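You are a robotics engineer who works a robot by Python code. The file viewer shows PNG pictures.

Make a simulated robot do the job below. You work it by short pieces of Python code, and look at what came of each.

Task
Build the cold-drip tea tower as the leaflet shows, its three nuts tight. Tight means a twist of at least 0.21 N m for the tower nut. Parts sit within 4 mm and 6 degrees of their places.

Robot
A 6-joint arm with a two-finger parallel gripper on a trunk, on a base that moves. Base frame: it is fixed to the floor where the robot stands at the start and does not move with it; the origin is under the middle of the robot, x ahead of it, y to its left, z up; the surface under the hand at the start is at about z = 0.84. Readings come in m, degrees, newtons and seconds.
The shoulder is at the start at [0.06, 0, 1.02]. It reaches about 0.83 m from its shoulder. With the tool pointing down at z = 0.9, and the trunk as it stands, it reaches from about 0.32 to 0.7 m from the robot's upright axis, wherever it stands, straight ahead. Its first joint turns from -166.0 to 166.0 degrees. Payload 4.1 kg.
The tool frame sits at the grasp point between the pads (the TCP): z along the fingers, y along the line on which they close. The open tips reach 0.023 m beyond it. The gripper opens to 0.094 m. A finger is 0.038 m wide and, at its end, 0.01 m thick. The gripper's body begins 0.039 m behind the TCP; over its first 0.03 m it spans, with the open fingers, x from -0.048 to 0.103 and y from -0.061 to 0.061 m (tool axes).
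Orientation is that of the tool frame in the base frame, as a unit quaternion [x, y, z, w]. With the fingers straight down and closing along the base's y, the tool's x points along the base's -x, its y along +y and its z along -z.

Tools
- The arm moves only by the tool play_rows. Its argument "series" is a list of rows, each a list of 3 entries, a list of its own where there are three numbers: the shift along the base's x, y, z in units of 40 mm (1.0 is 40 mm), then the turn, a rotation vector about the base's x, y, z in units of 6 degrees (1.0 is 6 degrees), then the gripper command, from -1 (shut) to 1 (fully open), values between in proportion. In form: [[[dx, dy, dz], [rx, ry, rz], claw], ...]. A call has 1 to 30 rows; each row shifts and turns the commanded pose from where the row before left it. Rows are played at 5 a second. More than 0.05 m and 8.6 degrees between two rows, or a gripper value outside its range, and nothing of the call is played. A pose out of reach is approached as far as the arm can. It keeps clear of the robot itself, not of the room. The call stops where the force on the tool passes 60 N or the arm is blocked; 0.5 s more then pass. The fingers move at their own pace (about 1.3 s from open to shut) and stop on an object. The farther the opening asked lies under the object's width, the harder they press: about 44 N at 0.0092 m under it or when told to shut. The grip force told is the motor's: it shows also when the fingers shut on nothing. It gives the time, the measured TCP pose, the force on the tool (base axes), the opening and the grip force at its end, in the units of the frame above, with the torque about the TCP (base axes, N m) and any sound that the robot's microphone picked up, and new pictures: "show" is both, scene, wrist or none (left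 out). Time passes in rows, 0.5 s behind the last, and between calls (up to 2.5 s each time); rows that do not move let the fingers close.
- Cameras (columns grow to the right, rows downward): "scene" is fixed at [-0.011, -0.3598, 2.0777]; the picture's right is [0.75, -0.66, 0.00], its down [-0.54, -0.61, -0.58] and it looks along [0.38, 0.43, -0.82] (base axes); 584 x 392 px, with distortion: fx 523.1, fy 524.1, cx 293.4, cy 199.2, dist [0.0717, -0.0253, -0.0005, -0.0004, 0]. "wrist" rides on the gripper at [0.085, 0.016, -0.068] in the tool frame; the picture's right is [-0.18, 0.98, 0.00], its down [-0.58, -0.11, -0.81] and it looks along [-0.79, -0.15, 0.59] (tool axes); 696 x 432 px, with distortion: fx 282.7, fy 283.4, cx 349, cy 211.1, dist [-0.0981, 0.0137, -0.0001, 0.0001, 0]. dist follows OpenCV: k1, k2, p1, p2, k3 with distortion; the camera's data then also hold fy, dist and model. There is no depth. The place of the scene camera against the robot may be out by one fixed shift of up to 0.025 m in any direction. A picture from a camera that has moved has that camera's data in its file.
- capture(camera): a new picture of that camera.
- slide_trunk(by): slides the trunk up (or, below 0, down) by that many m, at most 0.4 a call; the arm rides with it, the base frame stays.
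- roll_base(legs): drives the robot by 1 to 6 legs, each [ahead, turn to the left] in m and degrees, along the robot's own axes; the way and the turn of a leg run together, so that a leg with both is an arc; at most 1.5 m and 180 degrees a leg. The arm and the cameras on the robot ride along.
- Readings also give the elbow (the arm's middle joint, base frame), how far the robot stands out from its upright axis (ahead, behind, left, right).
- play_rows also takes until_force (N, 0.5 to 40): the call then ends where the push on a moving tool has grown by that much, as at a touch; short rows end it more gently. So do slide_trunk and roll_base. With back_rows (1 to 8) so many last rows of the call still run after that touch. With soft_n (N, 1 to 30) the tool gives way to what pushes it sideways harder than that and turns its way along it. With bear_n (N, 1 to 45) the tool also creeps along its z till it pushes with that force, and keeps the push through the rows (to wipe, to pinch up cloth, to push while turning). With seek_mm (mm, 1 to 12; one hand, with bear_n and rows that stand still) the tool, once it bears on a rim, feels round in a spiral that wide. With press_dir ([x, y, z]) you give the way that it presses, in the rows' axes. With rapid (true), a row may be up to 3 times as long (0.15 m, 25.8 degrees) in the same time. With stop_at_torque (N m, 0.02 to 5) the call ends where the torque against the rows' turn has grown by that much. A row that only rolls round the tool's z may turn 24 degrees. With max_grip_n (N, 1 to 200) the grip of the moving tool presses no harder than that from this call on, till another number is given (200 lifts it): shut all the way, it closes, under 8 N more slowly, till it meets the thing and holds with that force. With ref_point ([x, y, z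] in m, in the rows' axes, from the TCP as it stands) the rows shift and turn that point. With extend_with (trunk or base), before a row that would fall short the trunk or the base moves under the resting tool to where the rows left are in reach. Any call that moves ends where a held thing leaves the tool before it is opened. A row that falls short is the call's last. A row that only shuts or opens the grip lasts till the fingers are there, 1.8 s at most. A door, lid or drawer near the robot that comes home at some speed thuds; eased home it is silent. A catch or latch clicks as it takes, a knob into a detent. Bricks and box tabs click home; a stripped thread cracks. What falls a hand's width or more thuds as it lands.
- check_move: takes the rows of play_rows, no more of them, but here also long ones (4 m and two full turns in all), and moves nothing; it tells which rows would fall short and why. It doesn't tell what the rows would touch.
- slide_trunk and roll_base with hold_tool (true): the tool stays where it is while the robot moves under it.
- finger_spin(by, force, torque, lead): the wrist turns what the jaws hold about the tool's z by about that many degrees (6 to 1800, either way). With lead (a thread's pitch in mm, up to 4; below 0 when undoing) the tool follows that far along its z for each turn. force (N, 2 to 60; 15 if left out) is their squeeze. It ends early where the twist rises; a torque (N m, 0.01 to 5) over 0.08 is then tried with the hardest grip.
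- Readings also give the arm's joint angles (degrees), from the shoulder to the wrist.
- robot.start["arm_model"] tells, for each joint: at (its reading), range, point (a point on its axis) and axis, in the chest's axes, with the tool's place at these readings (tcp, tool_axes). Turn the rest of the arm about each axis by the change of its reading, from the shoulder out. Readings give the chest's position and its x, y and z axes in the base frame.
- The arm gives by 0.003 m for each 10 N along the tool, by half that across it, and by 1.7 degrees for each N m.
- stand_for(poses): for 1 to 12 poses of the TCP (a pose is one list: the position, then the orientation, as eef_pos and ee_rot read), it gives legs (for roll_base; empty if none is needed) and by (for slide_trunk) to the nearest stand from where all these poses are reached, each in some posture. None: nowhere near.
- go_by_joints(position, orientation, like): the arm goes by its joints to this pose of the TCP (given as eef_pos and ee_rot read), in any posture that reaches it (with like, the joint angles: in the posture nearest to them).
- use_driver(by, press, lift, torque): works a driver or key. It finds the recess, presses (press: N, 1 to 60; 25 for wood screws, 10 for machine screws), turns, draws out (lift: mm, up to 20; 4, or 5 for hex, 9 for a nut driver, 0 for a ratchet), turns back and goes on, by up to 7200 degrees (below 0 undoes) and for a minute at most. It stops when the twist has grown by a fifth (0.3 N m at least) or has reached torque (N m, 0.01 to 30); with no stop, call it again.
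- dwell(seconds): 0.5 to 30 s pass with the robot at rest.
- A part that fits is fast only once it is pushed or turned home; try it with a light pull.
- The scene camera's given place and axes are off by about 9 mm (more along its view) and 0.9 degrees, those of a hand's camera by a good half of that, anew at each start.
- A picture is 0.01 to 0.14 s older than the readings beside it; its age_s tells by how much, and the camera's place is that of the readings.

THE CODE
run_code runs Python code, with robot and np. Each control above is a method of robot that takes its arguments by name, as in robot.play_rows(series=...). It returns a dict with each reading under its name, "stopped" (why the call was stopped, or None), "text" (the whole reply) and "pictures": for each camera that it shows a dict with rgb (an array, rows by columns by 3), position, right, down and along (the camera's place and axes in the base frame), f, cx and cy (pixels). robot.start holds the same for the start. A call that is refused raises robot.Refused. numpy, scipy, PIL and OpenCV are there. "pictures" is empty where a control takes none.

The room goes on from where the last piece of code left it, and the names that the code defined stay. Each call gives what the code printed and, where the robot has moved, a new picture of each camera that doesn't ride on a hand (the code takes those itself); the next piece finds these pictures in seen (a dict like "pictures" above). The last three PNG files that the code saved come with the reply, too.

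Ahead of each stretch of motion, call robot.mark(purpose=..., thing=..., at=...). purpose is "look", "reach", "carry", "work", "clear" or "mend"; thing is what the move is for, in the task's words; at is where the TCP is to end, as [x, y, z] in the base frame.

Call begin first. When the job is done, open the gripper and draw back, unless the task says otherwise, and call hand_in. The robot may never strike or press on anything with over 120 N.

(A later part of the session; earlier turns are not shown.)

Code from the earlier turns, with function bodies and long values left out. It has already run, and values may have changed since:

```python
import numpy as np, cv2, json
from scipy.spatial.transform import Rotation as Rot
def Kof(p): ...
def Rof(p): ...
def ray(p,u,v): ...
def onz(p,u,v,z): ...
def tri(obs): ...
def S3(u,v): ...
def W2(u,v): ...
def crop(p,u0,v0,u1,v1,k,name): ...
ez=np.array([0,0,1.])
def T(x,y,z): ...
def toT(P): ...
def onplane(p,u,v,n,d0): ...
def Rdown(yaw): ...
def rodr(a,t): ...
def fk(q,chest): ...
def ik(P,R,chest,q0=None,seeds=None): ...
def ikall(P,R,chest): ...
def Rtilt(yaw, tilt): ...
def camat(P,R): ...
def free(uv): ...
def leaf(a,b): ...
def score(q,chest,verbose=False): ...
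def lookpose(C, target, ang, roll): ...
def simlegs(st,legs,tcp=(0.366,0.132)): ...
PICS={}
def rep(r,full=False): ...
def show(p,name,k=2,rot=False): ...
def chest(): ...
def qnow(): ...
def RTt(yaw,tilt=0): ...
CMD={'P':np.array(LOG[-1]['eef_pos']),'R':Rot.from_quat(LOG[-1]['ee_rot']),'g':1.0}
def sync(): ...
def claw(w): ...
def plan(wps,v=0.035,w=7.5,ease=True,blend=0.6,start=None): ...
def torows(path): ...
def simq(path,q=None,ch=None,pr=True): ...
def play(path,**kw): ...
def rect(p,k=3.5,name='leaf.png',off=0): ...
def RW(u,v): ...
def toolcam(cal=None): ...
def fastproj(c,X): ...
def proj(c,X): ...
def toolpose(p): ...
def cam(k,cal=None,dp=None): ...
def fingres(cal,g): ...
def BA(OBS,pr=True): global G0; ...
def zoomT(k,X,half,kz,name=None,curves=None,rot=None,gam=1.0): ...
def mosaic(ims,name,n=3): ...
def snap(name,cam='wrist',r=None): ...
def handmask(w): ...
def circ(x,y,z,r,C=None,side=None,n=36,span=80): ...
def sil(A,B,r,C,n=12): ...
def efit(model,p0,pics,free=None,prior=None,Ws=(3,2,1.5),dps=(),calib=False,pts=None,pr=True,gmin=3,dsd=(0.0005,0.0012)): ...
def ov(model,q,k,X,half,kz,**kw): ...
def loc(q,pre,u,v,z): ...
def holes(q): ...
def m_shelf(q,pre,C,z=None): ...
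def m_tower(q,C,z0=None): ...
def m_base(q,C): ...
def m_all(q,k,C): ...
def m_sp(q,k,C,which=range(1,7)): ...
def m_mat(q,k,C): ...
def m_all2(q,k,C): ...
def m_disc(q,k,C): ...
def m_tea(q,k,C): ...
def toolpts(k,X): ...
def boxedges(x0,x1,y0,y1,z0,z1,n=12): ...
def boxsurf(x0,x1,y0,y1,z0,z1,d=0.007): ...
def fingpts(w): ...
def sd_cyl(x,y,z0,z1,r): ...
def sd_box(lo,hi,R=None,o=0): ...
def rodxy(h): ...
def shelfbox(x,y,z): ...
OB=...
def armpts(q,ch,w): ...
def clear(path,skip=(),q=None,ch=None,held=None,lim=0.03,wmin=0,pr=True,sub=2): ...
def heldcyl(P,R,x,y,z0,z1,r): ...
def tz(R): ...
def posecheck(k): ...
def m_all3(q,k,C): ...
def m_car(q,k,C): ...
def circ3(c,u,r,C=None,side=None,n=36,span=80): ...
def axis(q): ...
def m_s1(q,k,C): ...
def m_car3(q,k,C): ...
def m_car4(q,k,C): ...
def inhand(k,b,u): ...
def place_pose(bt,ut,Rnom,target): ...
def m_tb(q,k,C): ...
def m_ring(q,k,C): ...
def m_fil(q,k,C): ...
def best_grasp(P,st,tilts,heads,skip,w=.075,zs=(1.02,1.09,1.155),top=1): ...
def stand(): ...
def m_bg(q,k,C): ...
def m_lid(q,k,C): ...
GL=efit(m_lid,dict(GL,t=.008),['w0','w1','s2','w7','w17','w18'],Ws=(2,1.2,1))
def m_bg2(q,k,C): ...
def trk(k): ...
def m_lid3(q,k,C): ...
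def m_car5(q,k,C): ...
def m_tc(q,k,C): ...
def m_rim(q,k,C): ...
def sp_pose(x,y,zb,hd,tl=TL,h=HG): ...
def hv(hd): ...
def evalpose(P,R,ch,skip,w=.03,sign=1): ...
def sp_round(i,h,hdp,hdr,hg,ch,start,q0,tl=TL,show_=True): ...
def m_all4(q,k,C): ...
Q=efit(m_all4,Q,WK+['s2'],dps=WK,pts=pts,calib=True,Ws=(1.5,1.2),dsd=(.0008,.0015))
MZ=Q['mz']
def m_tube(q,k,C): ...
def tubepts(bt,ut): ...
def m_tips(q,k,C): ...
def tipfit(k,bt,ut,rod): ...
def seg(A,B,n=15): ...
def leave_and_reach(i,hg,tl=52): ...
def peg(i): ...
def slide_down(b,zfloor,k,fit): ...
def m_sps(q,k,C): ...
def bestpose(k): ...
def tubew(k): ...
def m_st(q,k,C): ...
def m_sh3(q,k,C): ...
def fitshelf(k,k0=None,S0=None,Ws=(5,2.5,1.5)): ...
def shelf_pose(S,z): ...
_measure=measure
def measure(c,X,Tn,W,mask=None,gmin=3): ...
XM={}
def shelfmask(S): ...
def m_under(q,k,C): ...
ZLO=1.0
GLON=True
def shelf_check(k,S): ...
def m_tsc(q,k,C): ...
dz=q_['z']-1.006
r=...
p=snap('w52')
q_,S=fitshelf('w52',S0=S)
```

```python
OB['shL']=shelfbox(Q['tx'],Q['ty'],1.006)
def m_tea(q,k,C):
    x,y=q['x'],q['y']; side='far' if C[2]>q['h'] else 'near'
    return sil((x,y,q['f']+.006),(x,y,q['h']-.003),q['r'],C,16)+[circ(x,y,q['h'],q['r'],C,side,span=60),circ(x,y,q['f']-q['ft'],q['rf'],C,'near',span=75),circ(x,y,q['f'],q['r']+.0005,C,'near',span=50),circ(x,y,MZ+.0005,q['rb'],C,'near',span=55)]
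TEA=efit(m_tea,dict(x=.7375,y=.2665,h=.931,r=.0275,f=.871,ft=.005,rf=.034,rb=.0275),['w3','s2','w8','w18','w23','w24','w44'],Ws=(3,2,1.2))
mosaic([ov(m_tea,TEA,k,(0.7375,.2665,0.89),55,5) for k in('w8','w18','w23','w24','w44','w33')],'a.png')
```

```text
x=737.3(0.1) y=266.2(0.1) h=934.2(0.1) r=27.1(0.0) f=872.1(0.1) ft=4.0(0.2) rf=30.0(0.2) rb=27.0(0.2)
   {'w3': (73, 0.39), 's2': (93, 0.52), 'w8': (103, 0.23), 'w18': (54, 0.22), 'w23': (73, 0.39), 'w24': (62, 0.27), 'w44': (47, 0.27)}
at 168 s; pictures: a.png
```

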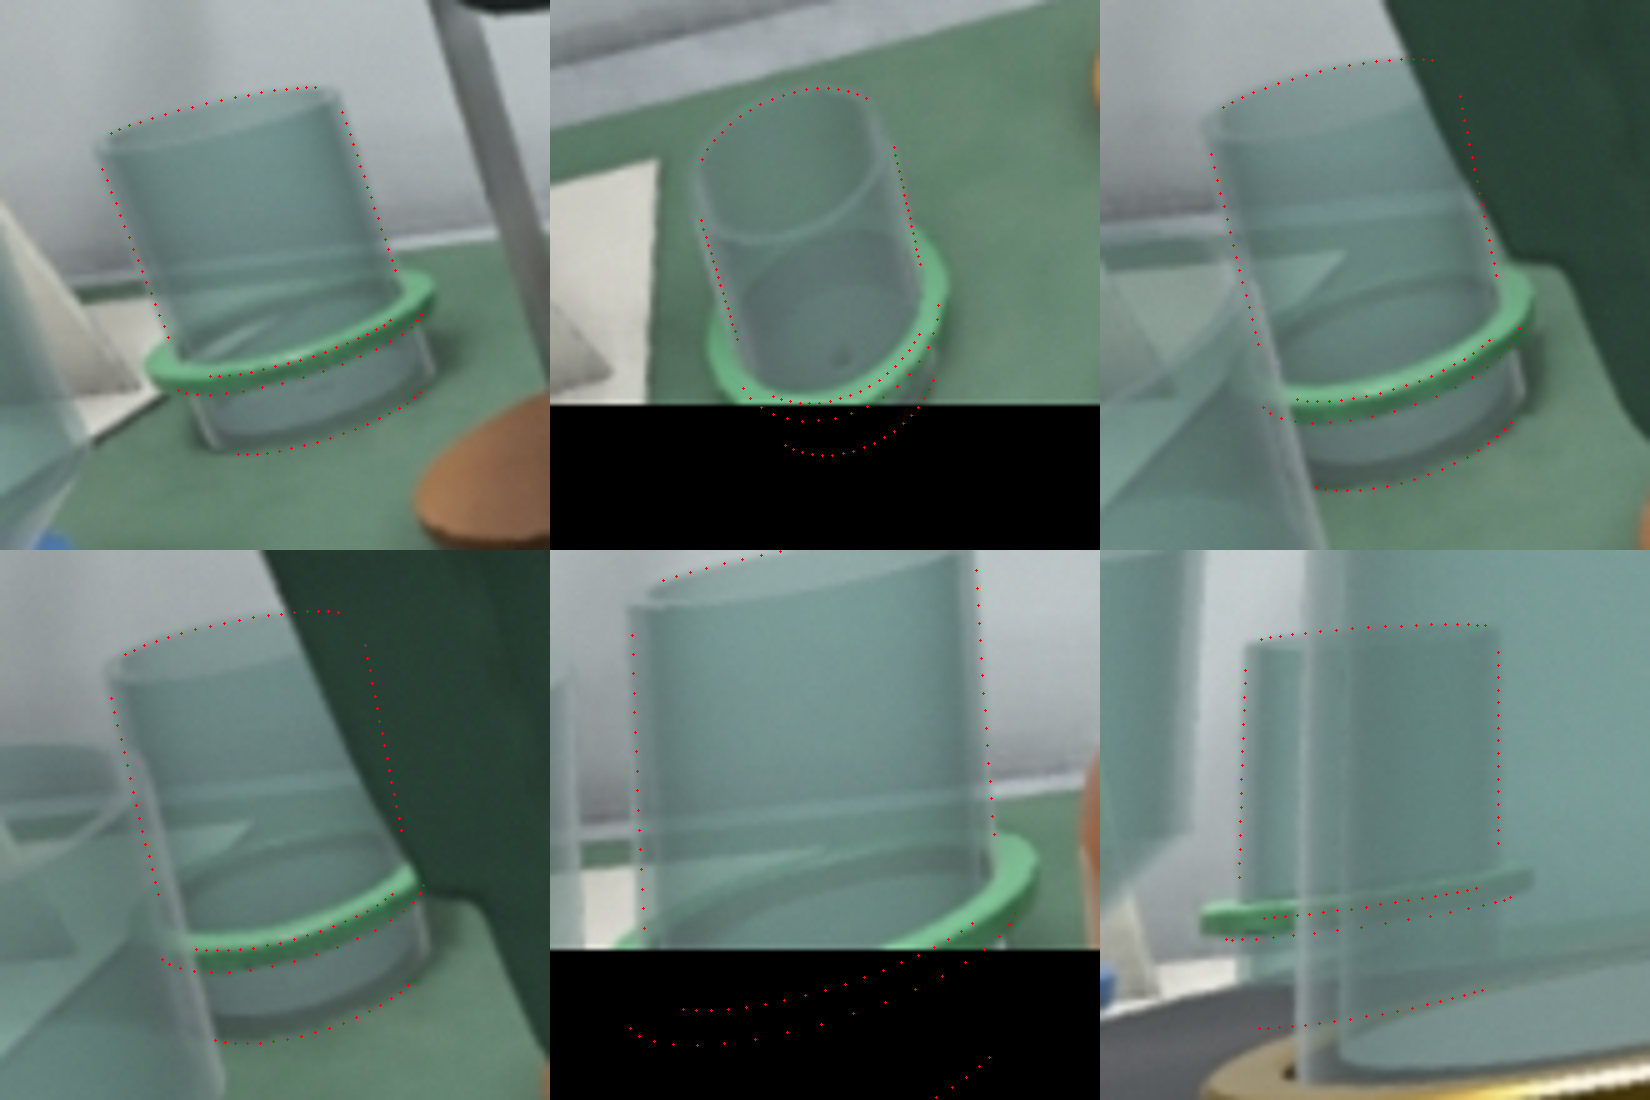

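```python
import inspect
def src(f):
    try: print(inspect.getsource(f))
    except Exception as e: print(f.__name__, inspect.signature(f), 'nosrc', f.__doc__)
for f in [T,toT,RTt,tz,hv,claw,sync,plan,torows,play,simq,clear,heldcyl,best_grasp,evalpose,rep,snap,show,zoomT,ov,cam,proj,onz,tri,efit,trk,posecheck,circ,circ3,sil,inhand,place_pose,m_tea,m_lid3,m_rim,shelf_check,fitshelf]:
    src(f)
print(CMD); print(OB.keys()); print(TEA, GL)
print(list(PICS.keys()))
```

```text
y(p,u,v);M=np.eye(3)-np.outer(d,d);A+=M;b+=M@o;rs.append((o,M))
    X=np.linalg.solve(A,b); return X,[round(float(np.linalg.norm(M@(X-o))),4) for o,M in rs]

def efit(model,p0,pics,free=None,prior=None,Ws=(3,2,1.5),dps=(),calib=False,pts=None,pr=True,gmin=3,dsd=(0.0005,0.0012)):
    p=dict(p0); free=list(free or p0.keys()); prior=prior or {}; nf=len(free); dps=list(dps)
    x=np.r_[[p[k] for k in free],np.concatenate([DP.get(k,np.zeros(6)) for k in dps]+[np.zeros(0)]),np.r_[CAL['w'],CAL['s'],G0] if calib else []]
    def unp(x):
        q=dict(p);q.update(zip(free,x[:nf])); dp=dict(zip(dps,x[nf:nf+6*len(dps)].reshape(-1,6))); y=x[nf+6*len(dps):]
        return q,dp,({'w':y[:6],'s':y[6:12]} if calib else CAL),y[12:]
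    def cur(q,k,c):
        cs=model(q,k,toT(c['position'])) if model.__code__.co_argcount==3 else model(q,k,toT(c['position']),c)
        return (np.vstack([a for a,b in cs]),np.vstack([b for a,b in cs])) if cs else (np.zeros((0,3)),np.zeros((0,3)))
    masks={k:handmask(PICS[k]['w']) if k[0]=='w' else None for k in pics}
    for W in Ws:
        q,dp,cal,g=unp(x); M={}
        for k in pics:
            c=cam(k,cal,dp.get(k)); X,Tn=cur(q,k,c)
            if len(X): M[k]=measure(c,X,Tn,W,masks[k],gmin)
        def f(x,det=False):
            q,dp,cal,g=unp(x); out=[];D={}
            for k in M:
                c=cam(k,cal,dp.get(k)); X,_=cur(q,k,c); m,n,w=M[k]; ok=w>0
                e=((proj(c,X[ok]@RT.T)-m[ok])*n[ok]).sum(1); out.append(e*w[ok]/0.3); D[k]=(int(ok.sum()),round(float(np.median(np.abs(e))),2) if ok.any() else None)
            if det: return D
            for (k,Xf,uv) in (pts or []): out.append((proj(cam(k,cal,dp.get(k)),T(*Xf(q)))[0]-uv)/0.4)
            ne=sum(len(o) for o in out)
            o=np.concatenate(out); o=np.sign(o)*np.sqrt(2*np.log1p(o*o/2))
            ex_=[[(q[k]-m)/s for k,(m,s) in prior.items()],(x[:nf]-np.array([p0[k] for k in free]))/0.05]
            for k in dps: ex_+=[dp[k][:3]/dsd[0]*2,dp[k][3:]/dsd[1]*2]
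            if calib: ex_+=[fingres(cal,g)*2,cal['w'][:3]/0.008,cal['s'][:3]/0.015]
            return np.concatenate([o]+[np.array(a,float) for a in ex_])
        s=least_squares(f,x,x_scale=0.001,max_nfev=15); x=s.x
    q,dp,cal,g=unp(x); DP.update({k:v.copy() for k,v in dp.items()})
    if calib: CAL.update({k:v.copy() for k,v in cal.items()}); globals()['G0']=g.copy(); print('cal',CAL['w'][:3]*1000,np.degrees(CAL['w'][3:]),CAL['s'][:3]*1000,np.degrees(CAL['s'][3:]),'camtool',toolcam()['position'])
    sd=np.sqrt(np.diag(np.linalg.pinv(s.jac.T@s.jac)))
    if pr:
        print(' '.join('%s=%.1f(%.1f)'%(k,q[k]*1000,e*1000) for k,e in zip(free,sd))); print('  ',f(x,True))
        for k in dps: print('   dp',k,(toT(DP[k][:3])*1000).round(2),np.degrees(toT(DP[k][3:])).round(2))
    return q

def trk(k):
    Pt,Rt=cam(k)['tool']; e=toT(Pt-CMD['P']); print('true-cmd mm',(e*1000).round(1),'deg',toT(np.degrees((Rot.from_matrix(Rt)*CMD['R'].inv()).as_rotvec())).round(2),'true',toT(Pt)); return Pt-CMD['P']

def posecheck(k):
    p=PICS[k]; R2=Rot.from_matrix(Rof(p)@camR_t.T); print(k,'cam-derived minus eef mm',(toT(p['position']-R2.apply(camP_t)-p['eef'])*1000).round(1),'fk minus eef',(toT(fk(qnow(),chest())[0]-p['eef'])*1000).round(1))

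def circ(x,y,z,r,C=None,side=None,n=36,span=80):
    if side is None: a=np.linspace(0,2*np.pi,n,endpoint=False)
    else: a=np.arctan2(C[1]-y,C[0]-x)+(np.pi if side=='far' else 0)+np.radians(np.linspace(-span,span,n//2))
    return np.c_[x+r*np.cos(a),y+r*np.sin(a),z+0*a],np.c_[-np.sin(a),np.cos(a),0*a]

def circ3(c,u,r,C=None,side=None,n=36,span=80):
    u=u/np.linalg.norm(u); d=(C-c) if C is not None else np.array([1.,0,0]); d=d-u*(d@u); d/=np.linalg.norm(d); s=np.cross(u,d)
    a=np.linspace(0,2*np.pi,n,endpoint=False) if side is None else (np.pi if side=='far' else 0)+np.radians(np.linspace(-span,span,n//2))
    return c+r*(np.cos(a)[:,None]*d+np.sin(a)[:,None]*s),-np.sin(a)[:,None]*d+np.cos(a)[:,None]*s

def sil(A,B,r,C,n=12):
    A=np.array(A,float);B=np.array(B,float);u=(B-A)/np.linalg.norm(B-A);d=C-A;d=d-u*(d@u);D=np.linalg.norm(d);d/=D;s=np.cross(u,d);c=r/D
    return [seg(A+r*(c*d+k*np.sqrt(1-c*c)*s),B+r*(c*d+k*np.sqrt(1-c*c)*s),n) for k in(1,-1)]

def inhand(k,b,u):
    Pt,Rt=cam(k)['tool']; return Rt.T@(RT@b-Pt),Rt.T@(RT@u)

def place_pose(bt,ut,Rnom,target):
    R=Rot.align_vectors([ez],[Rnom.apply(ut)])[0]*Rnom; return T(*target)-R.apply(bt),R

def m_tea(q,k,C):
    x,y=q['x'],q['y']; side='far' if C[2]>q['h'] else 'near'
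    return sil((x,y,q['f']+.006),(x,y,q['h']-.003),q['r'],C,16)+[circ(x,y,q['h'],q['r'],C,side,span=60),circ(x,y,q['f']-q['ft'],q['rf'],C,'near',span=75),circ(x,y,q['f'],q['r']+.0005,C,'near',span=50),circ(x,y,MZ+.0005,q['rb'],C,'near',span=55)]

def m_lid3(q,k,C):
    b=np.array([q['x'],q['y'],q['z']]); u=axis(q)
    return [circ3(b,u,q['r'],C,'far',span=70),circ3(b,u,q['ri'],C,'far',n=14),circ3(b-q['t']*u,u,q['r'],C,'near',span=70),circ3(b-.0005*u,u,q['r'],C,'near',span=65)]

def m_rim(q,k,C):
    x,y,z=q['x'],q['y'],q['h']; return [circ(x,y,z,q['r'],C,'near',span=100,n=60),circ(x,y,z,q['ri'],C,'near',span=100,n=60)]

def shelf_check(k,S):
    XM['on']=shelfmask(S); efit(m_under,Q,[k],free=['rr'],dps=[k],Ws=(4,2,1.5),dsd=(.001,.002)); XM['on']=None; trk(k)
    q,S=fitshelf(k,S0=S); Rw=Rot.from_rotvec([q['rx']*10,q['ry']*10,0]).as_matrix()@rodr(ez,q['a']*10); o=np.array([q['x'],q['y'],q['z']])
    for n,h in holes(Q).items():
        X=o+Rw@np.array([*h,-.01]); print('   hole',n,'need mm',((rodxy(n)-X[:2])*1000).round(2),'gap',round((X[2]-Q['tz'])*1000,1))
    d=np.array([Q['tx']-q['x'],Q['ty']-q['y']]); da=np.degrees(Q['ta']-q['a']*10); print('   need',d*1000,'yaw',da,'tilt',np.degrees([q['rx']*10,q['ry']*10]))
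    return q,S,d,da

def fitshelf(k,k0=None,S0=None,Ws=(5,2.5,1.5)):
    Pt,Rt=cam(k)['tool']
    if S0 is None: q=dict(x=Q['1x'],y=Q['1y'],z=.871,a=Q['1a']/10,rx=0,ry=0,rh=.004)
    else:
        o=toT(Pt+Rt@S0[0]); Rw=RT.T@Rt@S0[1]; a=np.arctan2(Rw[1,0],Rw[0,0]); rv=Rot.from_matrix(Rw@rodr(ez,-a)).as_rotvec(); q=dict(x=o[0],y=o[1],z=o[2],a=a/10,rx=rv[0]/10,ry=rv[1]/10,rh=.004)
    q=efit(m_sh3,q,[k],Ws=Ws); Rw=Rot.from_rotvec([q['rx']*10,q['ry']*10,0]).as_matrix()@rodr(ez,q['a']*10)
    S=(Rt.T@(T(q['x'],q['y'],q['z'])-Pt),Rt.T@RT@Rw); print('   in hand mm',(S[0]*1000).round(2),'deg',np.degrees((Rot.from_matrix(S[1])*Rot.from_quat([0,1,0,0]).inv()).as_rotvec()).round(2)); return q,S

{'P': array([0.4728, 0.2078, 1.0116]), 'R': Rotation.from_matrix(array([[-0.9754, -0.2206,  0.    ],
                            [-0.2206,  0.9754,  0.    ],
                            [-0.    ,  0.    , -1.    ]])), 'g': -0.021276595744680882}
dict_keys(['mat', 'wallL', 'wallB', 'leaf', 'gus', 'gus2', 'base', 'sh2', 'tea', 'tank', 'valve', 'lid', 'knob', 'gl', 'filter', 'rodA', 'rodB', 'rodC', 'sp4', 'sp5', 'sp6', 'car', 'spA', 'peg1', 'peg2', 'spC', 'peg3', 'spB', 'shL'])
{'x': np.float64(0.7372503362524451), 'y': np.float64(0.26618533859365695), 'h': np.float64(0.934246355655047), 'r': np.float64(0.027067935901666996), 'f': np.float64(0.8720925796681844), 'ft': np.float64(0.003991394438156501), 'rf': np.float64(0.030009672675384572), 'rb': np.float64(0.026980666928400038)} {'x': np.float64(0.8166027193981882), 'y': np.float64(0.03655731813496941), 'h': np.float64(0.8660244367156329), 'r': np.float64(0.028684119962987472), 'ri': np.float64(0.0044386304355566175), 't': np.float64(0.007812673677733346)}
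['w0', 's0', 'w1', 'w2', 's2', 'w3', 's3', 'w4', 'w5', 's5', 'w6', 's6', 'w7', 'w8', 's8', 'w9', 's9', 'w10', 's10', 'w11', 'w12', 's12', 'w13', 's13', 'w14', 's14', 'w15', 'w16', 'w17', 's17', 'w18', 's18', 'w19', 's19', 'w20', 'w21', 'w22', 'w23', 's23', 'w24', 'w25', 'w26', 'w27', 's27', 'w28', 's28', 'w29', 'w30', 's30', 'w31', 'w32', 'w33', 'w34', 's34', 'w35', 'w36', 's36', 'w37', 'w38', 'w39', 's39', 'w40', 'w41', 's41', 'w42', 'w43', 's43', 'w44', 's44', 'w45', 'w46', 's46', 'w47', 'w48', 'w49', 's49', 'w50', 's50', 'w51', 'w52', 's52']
at 168 s; pictures: none, as the robot has not moved
```

```python
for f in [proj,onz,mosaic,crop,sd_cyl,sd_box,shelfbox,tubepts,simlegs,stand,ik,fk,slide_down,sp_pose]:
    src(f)
show(PICS['w52'],'a.png',2,True); show(PICS['s52'],'b.png',3,True)
```

```text
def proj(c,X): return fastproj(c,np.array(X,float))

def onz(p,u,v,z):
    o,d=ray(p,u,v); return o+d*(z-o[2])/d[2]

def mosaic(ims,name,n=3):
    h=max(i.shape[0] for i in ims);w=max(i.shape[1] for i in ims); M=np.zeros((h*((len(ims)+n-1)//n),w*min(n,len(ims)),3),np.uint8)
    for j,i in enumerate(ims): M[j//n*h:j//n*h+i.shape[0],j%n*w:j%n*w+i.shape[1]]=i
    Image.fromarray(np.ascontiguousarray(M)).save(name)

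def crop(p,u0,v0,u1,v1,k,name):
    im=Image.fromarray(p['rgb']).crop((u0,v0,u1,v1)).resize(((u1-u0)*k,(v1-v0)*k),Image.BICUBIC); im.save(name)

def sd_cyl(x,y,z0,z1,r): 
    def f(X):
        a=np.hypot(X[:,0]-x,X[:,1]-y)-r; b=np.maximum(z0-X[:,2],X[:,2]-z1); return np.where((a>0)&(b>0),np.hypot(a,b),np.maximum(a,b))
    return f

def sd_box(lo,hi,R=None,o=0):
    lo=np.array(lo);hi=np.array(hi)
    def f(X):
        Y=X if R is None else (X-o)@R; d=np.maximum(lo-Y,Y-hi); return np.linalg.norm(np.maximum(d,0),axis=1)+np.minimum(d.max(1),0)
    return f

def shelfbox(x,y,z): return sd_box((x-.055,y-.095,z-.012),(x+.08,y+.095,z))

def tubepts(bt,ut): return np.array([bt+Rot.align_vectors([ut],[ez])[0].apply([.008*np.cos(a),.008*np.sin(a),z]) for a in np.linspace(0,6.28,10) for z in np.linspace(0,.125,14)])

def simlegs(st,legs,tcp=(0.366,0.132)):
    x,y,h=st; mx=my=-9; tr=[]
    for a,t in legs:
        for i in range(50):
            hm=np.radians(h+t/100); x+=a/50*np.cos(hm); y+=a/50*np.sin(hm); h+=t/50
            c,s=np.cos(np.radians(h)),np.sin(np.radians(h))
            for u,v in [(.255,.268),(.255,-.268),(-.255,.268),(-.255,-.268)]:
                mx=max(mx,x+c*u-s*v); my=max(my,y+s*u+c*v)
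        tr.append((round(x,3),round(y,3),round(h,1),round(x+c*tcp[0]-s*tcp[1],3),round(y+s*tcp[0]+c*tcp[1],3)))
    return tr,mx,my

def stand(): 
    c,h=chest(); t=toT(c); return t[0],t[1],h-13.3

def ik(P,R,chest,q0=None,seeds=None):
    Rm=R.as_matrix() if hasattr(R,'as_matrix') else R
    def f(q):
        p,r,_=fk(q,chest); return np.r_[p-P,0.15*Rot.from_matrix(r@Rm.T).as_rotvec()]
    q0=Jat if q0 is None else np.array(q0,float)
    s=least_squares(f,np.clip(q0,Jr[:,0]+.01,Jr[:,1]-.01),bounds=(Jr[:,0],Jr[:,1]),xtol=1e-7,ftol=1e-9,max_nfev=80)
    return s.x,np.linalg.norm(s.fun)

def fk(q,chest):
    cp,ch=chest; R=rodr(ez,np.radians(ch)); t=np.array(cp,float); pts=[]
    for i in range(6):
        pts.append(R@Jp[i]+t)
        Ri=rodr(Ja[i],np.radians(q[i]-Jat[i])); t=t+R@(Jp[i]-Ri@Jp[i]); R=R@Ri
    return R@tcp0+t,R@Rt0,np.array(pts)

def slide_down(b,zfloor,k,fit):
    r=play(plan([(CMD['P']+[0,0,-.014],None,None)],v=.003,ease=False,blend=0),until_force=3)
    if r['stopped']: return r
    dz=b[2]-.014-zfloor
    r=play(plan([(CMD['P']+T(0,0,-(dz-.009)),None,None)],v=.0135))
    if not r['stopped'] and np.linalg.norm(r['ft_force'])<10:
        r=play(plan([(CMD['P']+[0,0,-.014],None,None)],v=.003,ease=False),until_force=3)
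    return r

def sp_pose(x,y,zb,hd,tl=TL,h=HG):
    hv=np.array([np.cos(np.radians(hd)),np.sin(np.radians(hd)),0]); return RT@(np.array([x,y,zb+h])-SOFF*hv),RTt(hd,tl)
at 168 s; pictures: a.png, b.png
```

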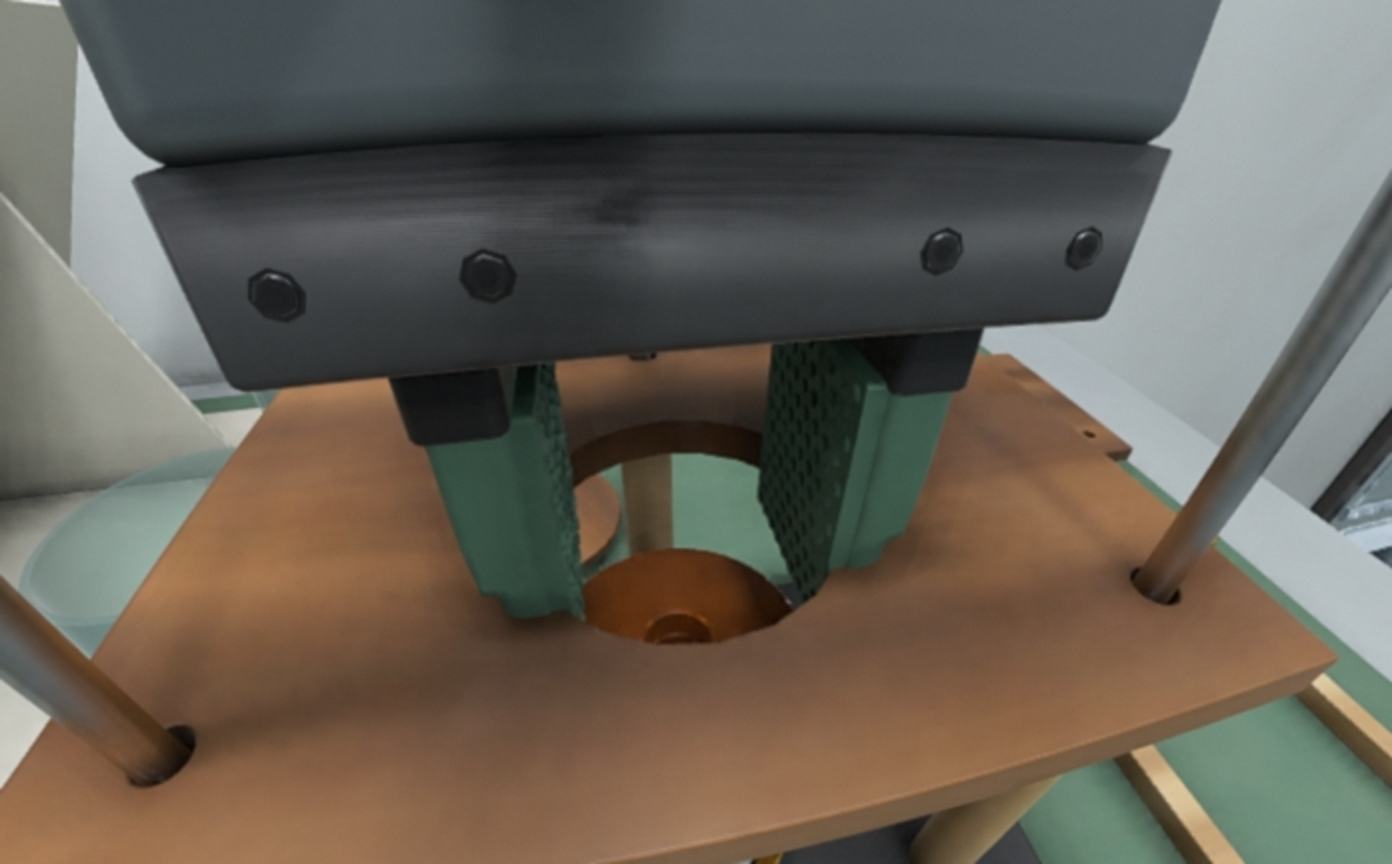

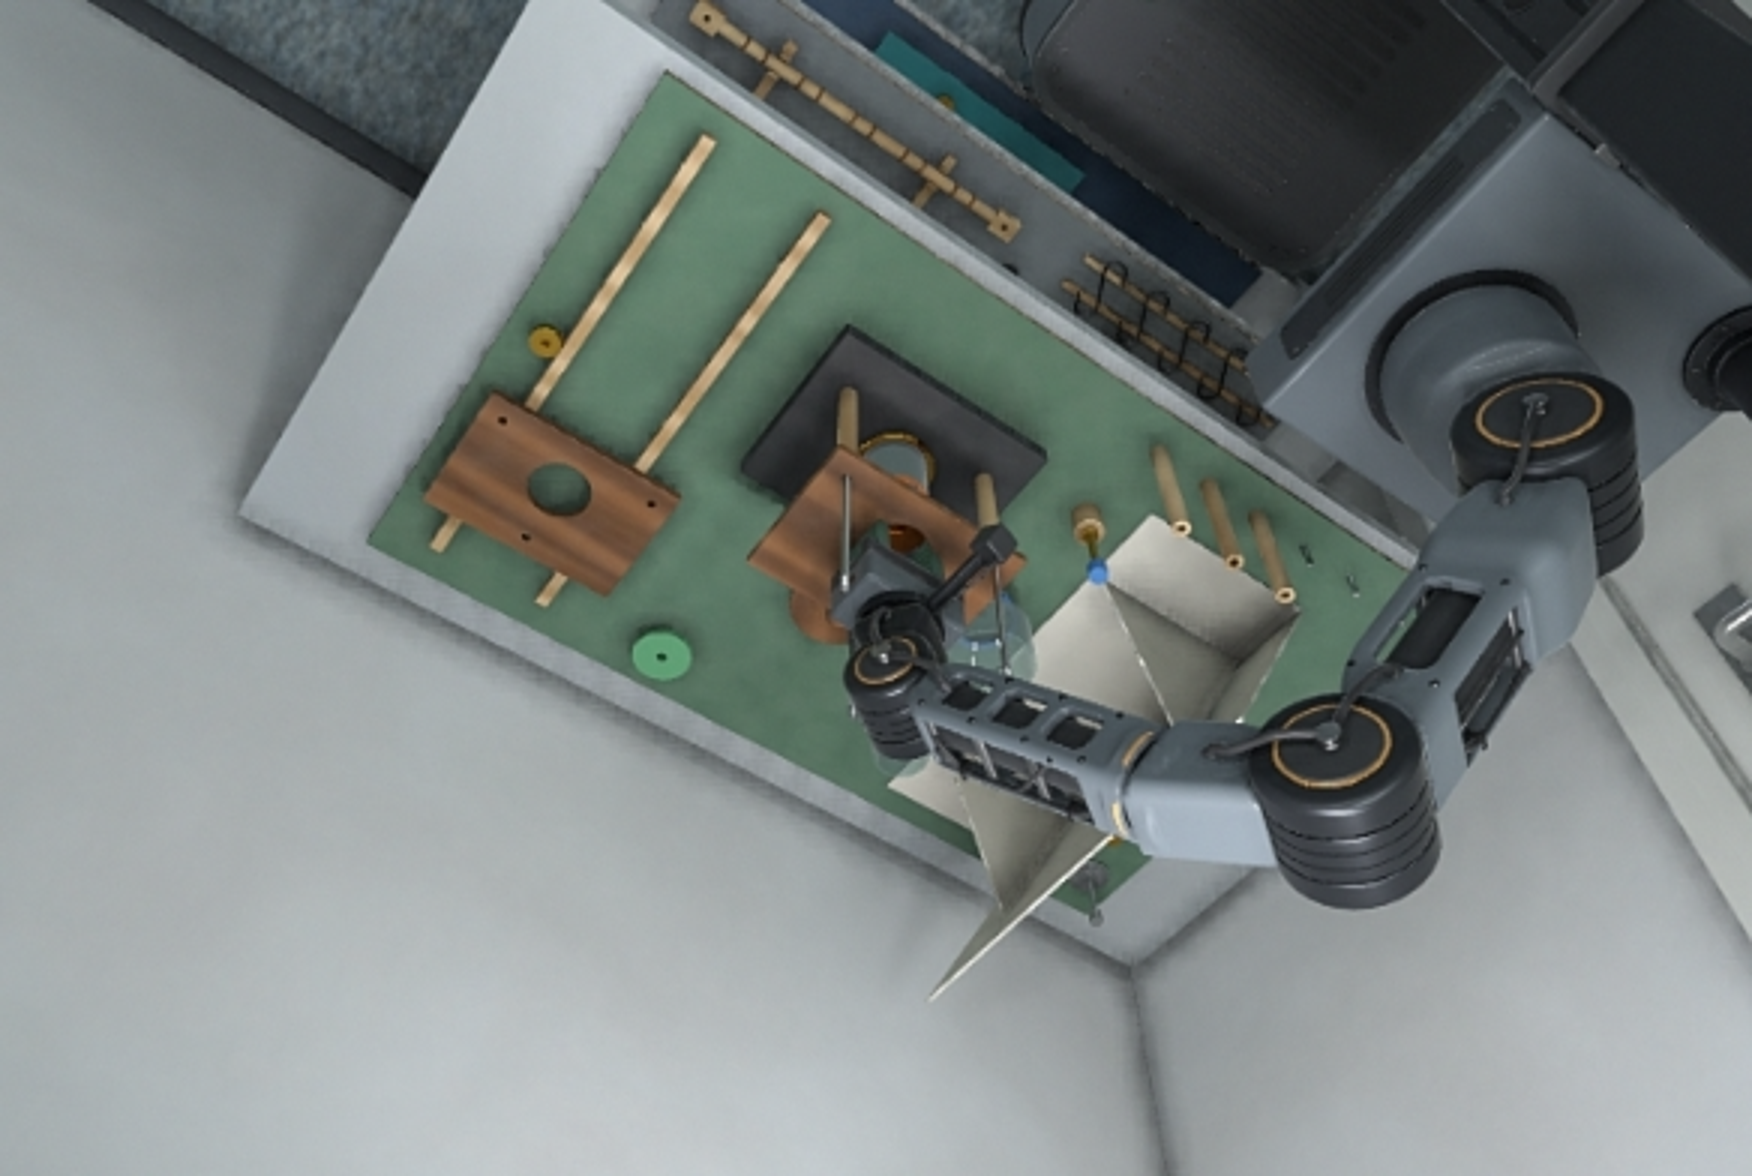

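```python
st=stand(); print(st, chest())
for o in best_grasp((TEA['x'],TEA['y'],.924),st,[0,5,10],[-30,-15,0,15],['tea'],w=.075,zs=(1.149,)): print(o)
tx,ty=Q['tx'],Q['ty']
Pg=T(TEA['x'],TEA['y'],.925); Rg=RTt(-10,0)
pth=plan([(T(tx,ty,1.21),None,claw(.008)),(T(tx+.10,ty+.06,1.21),RTt(-5,0),claw(.075)),(T(TEA['x'],TEA['y']-.01,1.16),Rg,None),(T(TEA['x'],TEA['y'],1.0),Rg,None)],start=(CMD['P'],CMD['R'],claw(.008)))
clear(pth,skip=['shL'],lim=.05);
clear(plan([(Pg,Rg,None)],start=pth[-1]),q=simq(pth,pr=False)[0][-1],skip=['tea'],lim=.05);
```

```text
(np.float64(0.06399860821622688), np.float64(0.36332183824590825), np.float64(0.373564026649035)) (array([-0.0213,  0.3683,  1.1488]), np.float64(13.673564026649036))
(0, -30, 1.149, 'gus', 16, [9.0, 70.0, 48.0, -0.0, 63.0, 21.0])
(0, -15, 1.149, 'gus', 16, [9.0, 70.0, 48.0, -0.0, 63.0, 6.0])
(0, 0, 1.149, 'gus', 20, [9.0, 70.0, 48.0, -0.0, 63.0, -9.0])
(0, 15, 1.149, 'gus', 16, [9.0, 70.0, 48.0, -0.0, 63.0, -24.0])
(5, -30, 1.149, 'gus', 13, [9.0, 66.0, 55.0, -2.0, 54.0, 23.0])
(5, -15, 1.149, 'gus', 14, [9.0, 66.0, 56.0, -1.0, 54.0, 6.0])
(5, 0, 1.149, 'gus', 18, [10.0, 66.0, 56.0, 1.0, 54.0, -10.0])
(5, 15, 1.149, 'gus', 19, [10.0, 66.0, 55.0, 3.0, 54.0, -26.0])
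(10, -30, 1.149, 'gus', 10, [8.0, 63.0, 62.0, -5.0, 46.0, 25.0])
(10, -15, 1.149, 'gus', 12, [9.0, 62.0, 63.0, -2.0, 45.0, 7.0])
(10, 0, 1.149, 'gus', 17, [10.0, 62.0, 62.0, 2.0, 45.0, -11.0])
(10, 15, 1.149, 'gus', 21, [11.0, 63.0, 61.0, 6.0, 47.0, -29.0])
n 20 maxerr 0.0 qmin [  9.  19.  30.  -0.  49. -35.] qmax [ 36.  62. 100.   0.  92.   1.] maxstep [ 4.  7. 11.  0.  6.  5.] end [ 9. 62. 49. -0. 69.  1.]
   clear: rodB 11@1 hand, rodA 24@1 hand, rodC 25@2 hand, gus 30@19 finger, spB 36@0 finger, car 40@0 finger, tea 44@19 finger, leaf 48@18 hand
n 4 maxerr 0.0 qmin [ 9. 63. 48. -0. 63.  1.] qmax [ 9. 69. 49. -0. 68.  1.] maxstep [0. 3. 1. 0. 2. 0.] end [ 9. 69. 48. -0. 63.  1.]
   clear: gus 9@3 finger, leaf 33@3 arm, tank 41@3 hand
at 168 s; pictures: none, as the robot has not moved
```

```python
robot.mark(purpose='clear',thing='lower shelf',at=T(tx,ty,1.21).tolist())
r=play([(CMD['P'],CMD['R'],claw(.008))])
Rg=RTt(0,0)
p1=plan([(T(tx,ty,1.205),None,None),(T(tx+.10,ty+.06,1.21),Rg,claw(.075)),(T(TEA['x'],TEA['y']-.01,1.16),Rg,None),(T(TEA['x'],TEA['y'],.985),Rg,None)])
qs,b=clear(p1,skip=['shL'],lim=.04)
assert min(v[0] for v in b.values())>.008
robot.mark(purpose='reach',thing='tea glass',at=T(TEA['x'],TEA['y'],.925).tolist())
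r=play(p1)
snap('w53'); snap('s53','scene'); show(PICS['w53'],'a.png',2,True)
```

```text
t 169.7 stop: None | P [0.5079 0.0936 1.0114] z [ 0.  0. -1.] x [-1.      0.0097  0.    ] | F [ 1.3  0.3 -0.2] M [-0.   -0.01 -0.02] | w 0.0081 g 0.1 | q [35.5, 32.4, 0.0, 100.8, 0.1, 46.7, -34.6]
    {'mean force': [0.07, 0.12, 0.15], "joints allow a turn about the tool's z of": [200.0, -130.0]}
    err mm [ 0.   0.1 -0.2] deg [0. 0. 0.]
n 20 maxerr 0.0 qmin [  9.  19.  31.  -0.  49. -35.] qmax [ 36.  63. 100.   0.  91.  -9.] maxstep [ 4.  8. 12.  0.  7.  3.] end [ 9. 63. 49. -0. 68. -9.]
   clear: rodB 11@1 hand, gus 20@19 finger, rodA 24@1 hand, rodC 25@2 hand, tea 29@19 finger, spB 36@0 finger, car 40@0 finger
t 174.1 stop: None | P [0.7365 0.267  0.9852] z [ 0.0102  0.0008 -0.9999] x [-0.9999  0.0077 -0.0102] | F [ 0.6 -1.3 -0.1] M [-0.01 -0.01  0.01] | w 0.0751 g 0.1 | q [9.3, 62.4, 0.0, 50.7, 0.1, 66.4, -8.6]
    {"joints allow a turn about the tool's z of": [180.0, -160.0]}
    err mm [-0.8  0.8  0.2] deg [ 0.05 -0.58 -0.44]
at 174 s; pictures: scene, a.png
```

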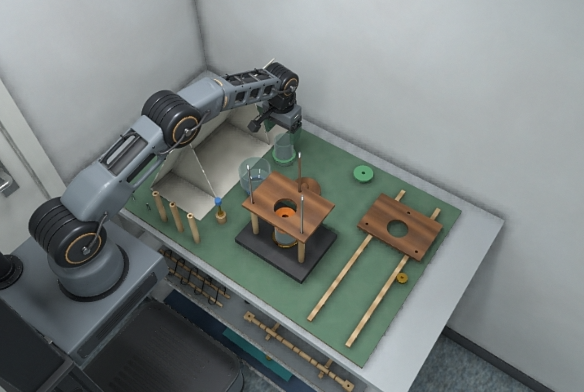

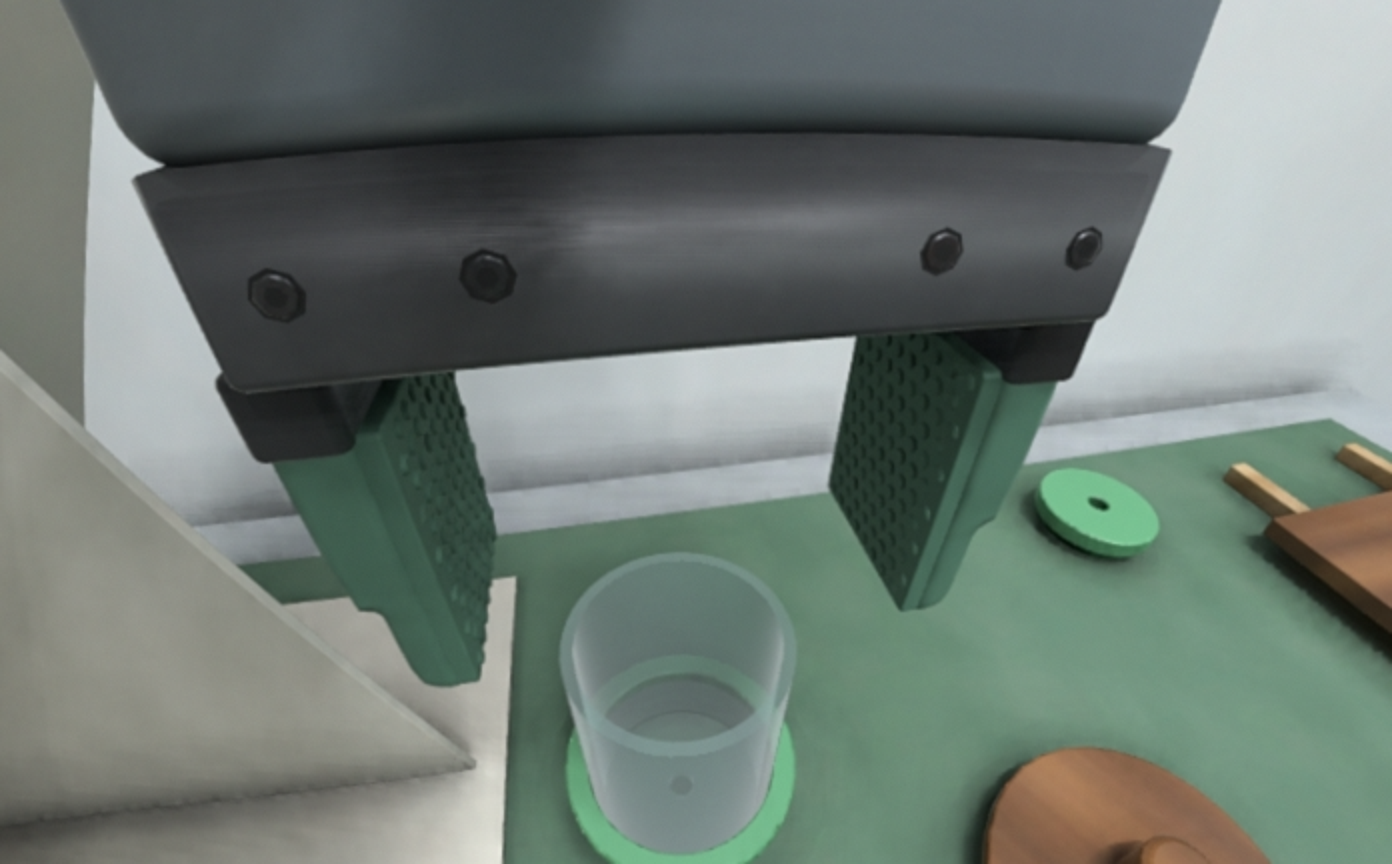

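```python
def m_tea2(q,k,C):
    b=np.array([q['x'],q['y'],q['z']]); u=axis(q)   # b = top centre
    return [circ3(b,u,q['r'],C,'far',span=95,n=48),circ3(b,u,q['ri'],C,'far',span=60),circ3(b,u,q['ri'],C,'near',span=60),circ3(b,u,q['r'],C,'near',span=50),
            circ3(b-q['d']*u,u,q['rf'],C,'near',span=125,n=60)]
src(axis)
q0=dict(x=TEA['x'],y=TEA['y'],z=.934,r=.027,ri=.0245,d=.062,rf=.034,ux=0,uy=0)
try:
    ov(m_tea2,q0,'w53',(TEA['x'],TEA['y'],.91),110,5,name='a.png')
except Exception as e: print(e)
```

```text
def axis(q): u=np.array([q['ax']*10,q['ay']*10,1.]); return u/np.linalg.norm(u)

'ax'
at 174 s; pictures: none, as the robot has not moved
```

```python
q0=dict(x=TEA['x'],y=TEA['y'],z=.934,r=.027,ri=.0245,d=.062,rf=.034,ax=0,ay=0)
a=ov(m_tea2,q0,'w53',(TEA['x'],TEA['y'],.91),100,4)
q1=efit(m_tea2,q0,['w53'],free=['x','y','z','r','ri','rf'],prior=dict(z=(.934,.0005)),Ws=(2.5,2,1.5),gmin=2)
b=ov(m_tea2,q1,'w53',(TEA['x'],TEA['y'],.91),100,4)
mosaic([a,b],'a.png',2); trk('w53')
```

```text
x=738.0(0.3) y=266.5(0.1) z=934.0(0.5) r=27.1(0.1) ri=25.1(0.1) rf=34.5(0.2)
   {'w53': (55, 0.42)}
true-cmd mm [-0.5  0.8  0.4] deg [ 0.04 -0.5  -0.41] true [0.7368 0.267  0.9854]
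at 174 s; pictures: a.png
```

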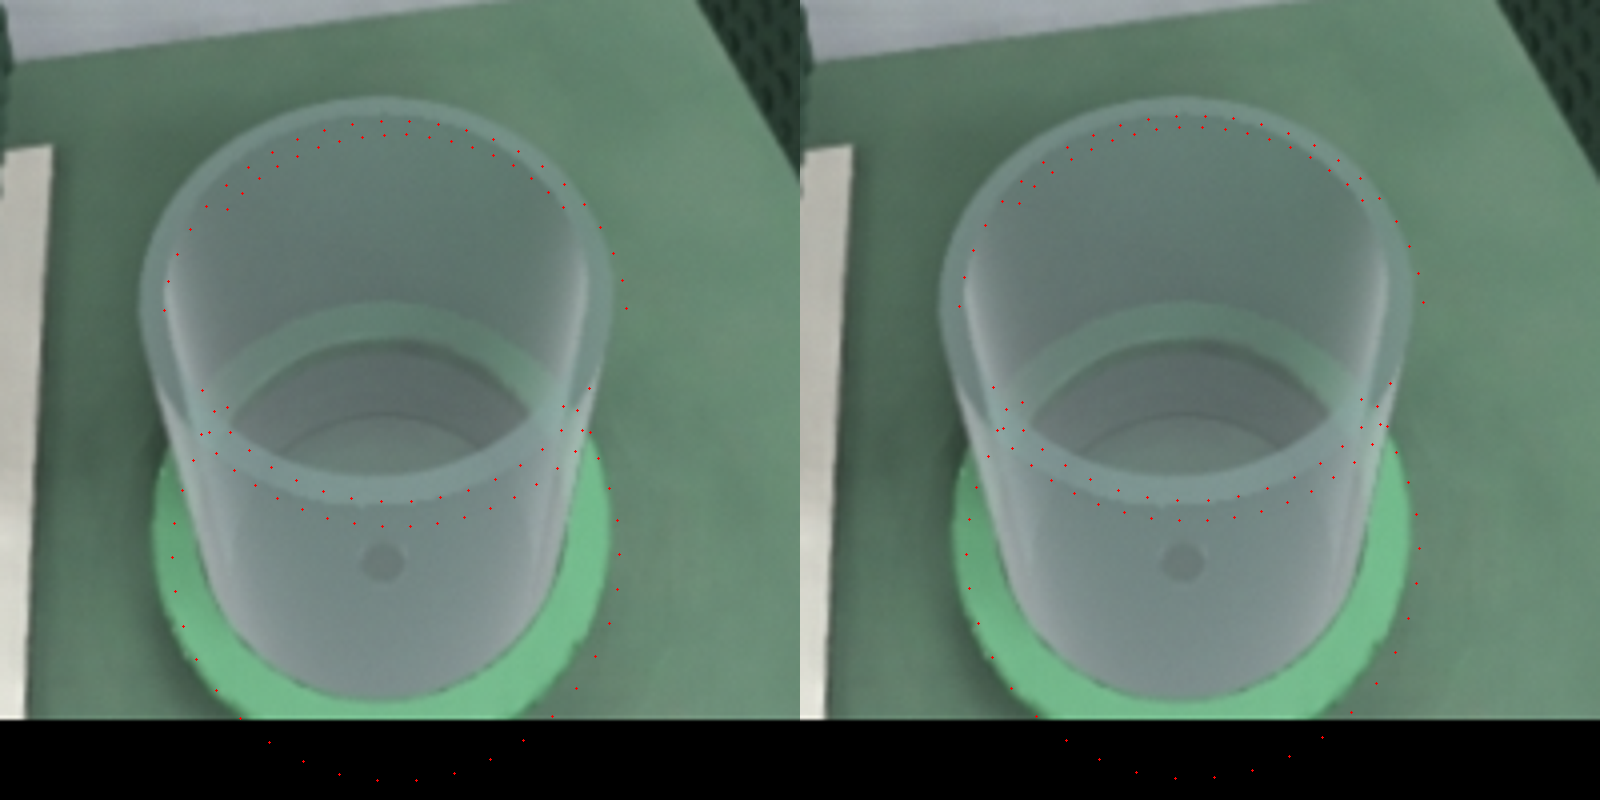

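```python
q0.update(x=.7415,y=.2685,ri=.024)
q1=efit(m_tea2,q0,['w53'],free=['x','y','z','r','ri','rf'],prior=dict(z=(.934,.001),r=(.027,.0003)),Ws=(2.5,2,1.5),gmin=2)
b=ov(m_tea2,q1,'w53',(TEA['x'],TEA['y'],.91),100,4)
mosaic([b],'a.png',2)
c=cam('w53'); print('hole',toT(onz(c,696-1-682/2+.25,432-1-784/2+.25,.852)))
print(toT(onz(c,696-1-1098/2+.25,432-1-504/2+.25,.866)),GL['x'],GL['y'])
```

```text
x=741.1(0.3) y=267.8(0.1) z=934.4(0.5) r=27.6(0.1) ri=24.4(0.1) rf=35.1(0.1)
   {'w53': (83, 0.21)}
hole [0.7405 0.2675 0.852 ]
[0.8181 0.0374 0.866 ] 0.8166027193981882 0.03655731813496941
at 174 s; pictures: a.png
```

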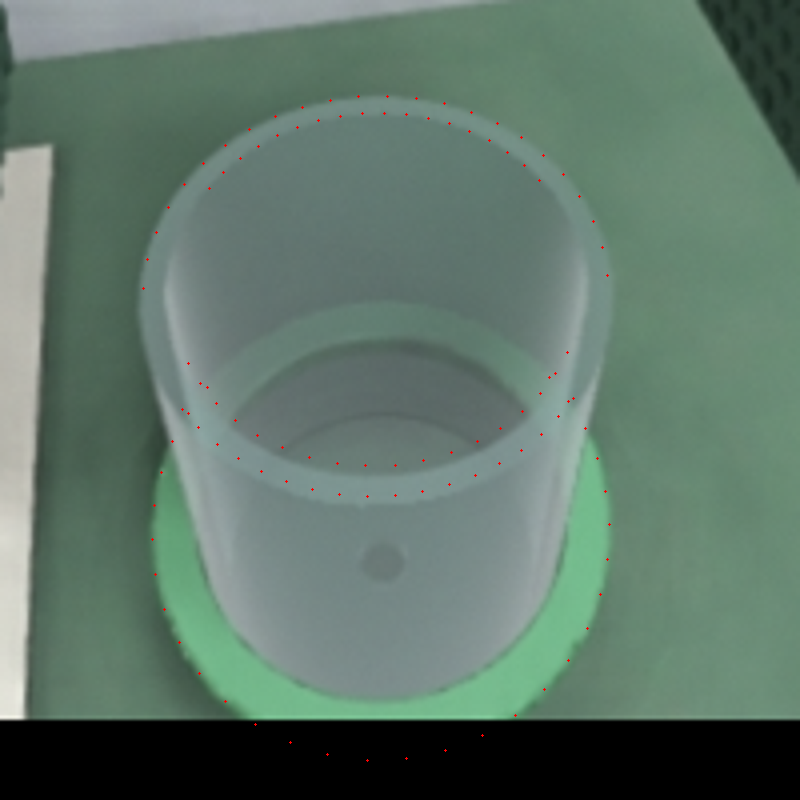

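```python
q0.update(x=.740,y=.2676,z=.935,ri=.0245,r=.0275,rf=.035,d=.063)
q1=efit(m_tea2,q0,['w53'],free=['x','y','z','r','ri','rf','d'],prior=dict(z=(.935,.002),r=(.027,.0005),d=(.063,.002)),Ws=(2.5,2,1.5,1.5),gmin=1.2)
b=ov(m_tea2,q1,'w53',(TEA['x'],TEA['y'],.91),100,5)
mosaic([b],'a.png',2)
```

```text
x=739.6(0.9) y=268.0(0.2) z=935.8(1.3) r=27.6(0.3) ri=24.6(0.3) rf=34.5(0.4) d=59.8(0.7)
   {'w53': (100, 0.09)}
at 174 s; pictures: a.png
```

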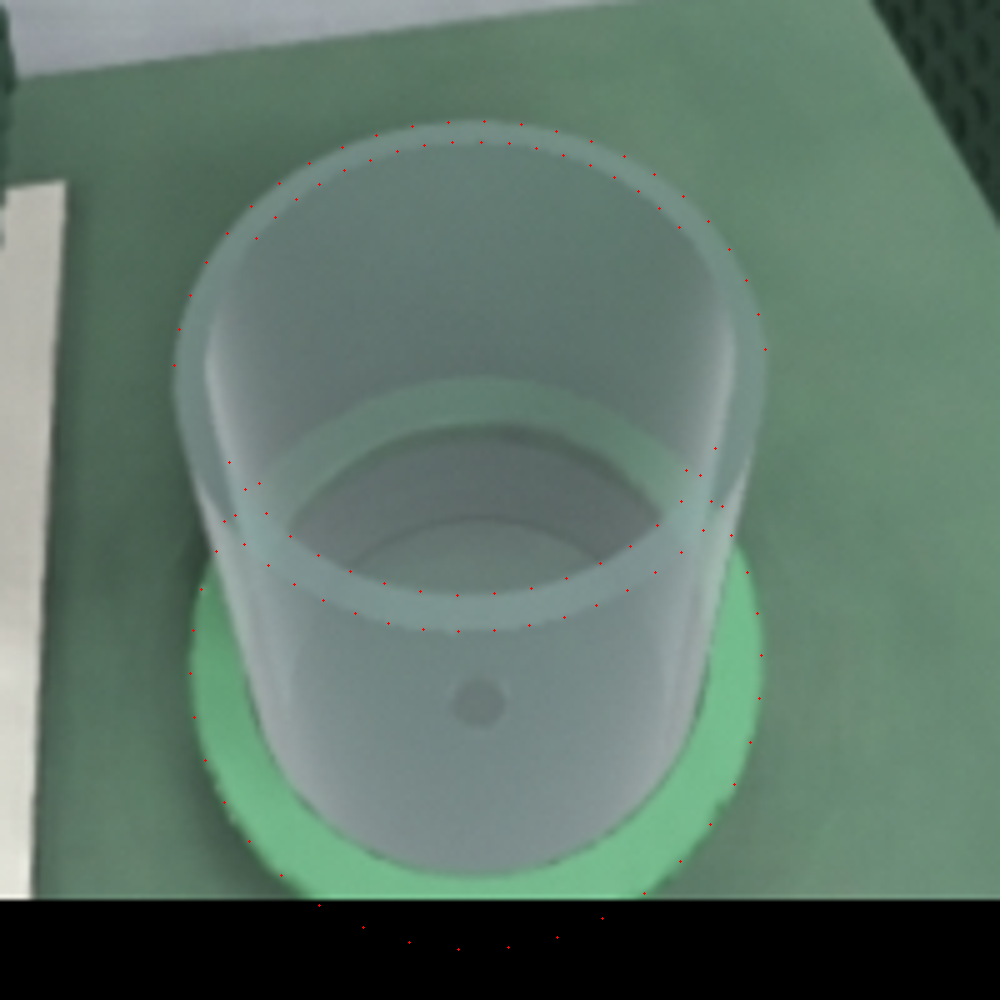

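```python
TE=q1.copy()
Pg=T(.7405,.2674,.924)
p=plan([(Pg,Rg,claw(.072))],v=.02); clear(p,skip=['tea'])
r=play(p)
r=play([(CMD['P'],CMD['R'],-1.0)],max_grip_n=32)
snap('w54'); show(PICS['w54'],'a.png',2,True); trk('w54')
```

```text
n 5 maxerr 0.0 qmin [ 9. 64. 46. -0. 63. -9.] qmax [ 9. 71. 49. -0. 67. -9.] maxstep [0. 2. 1. 0. 1. 0.] end [ 9. 71. 46. -0. 63. -9.]
   clear: gus 12@2 finger
t 175.4 stop: None | P [0.7392 0.2689 0.9234] z [ 0.0079 -0.001  -1.    ] x [-0.9999  0.0077 -0.0079] | F [-0.1 -0.1 -0.9] M [ 0.01 -0.02  0.01] | w 0.0726 g 0.1 | q [9.2, 69.6, 0.0, 47.8, 0.1, 62.2, -8.5]
    {"joints allow a turn about the tool's z of": [180.0, -160.0]}
    err mm [-1.3  1.5 -0.6] deg [-0.05 -0.46 -0.44]
t 177.4 stop: None | P [0.7392 0.269  0.9232] z [ 0.0082  0.001  -1.    ] x [-0.9999  0.0077 -0.0082] | F [ 0.2 -0.4 -0.1] M [ 0.01  0.02 -0.01] | w 0.0542 g 26.4 | q [9.2, 69.6, 0.0, 47.7, 0.1, 62.3, -8.5]
    {'mean force': [0.0, 0.14, 0.14], "joints allow a turn about the tool's z of": [180.0, -160.0]}
    err mm [-1.3  1.6 -0.8] deg [ 0.06 -0.47 -0.44]
true-cmd mm [-0.7  1.1  0.1] deg [ 0.06 -0.44 -0.42] true [0.7398 0.2685 0.9241]
at 177 s; pictures: scene, a.png
```

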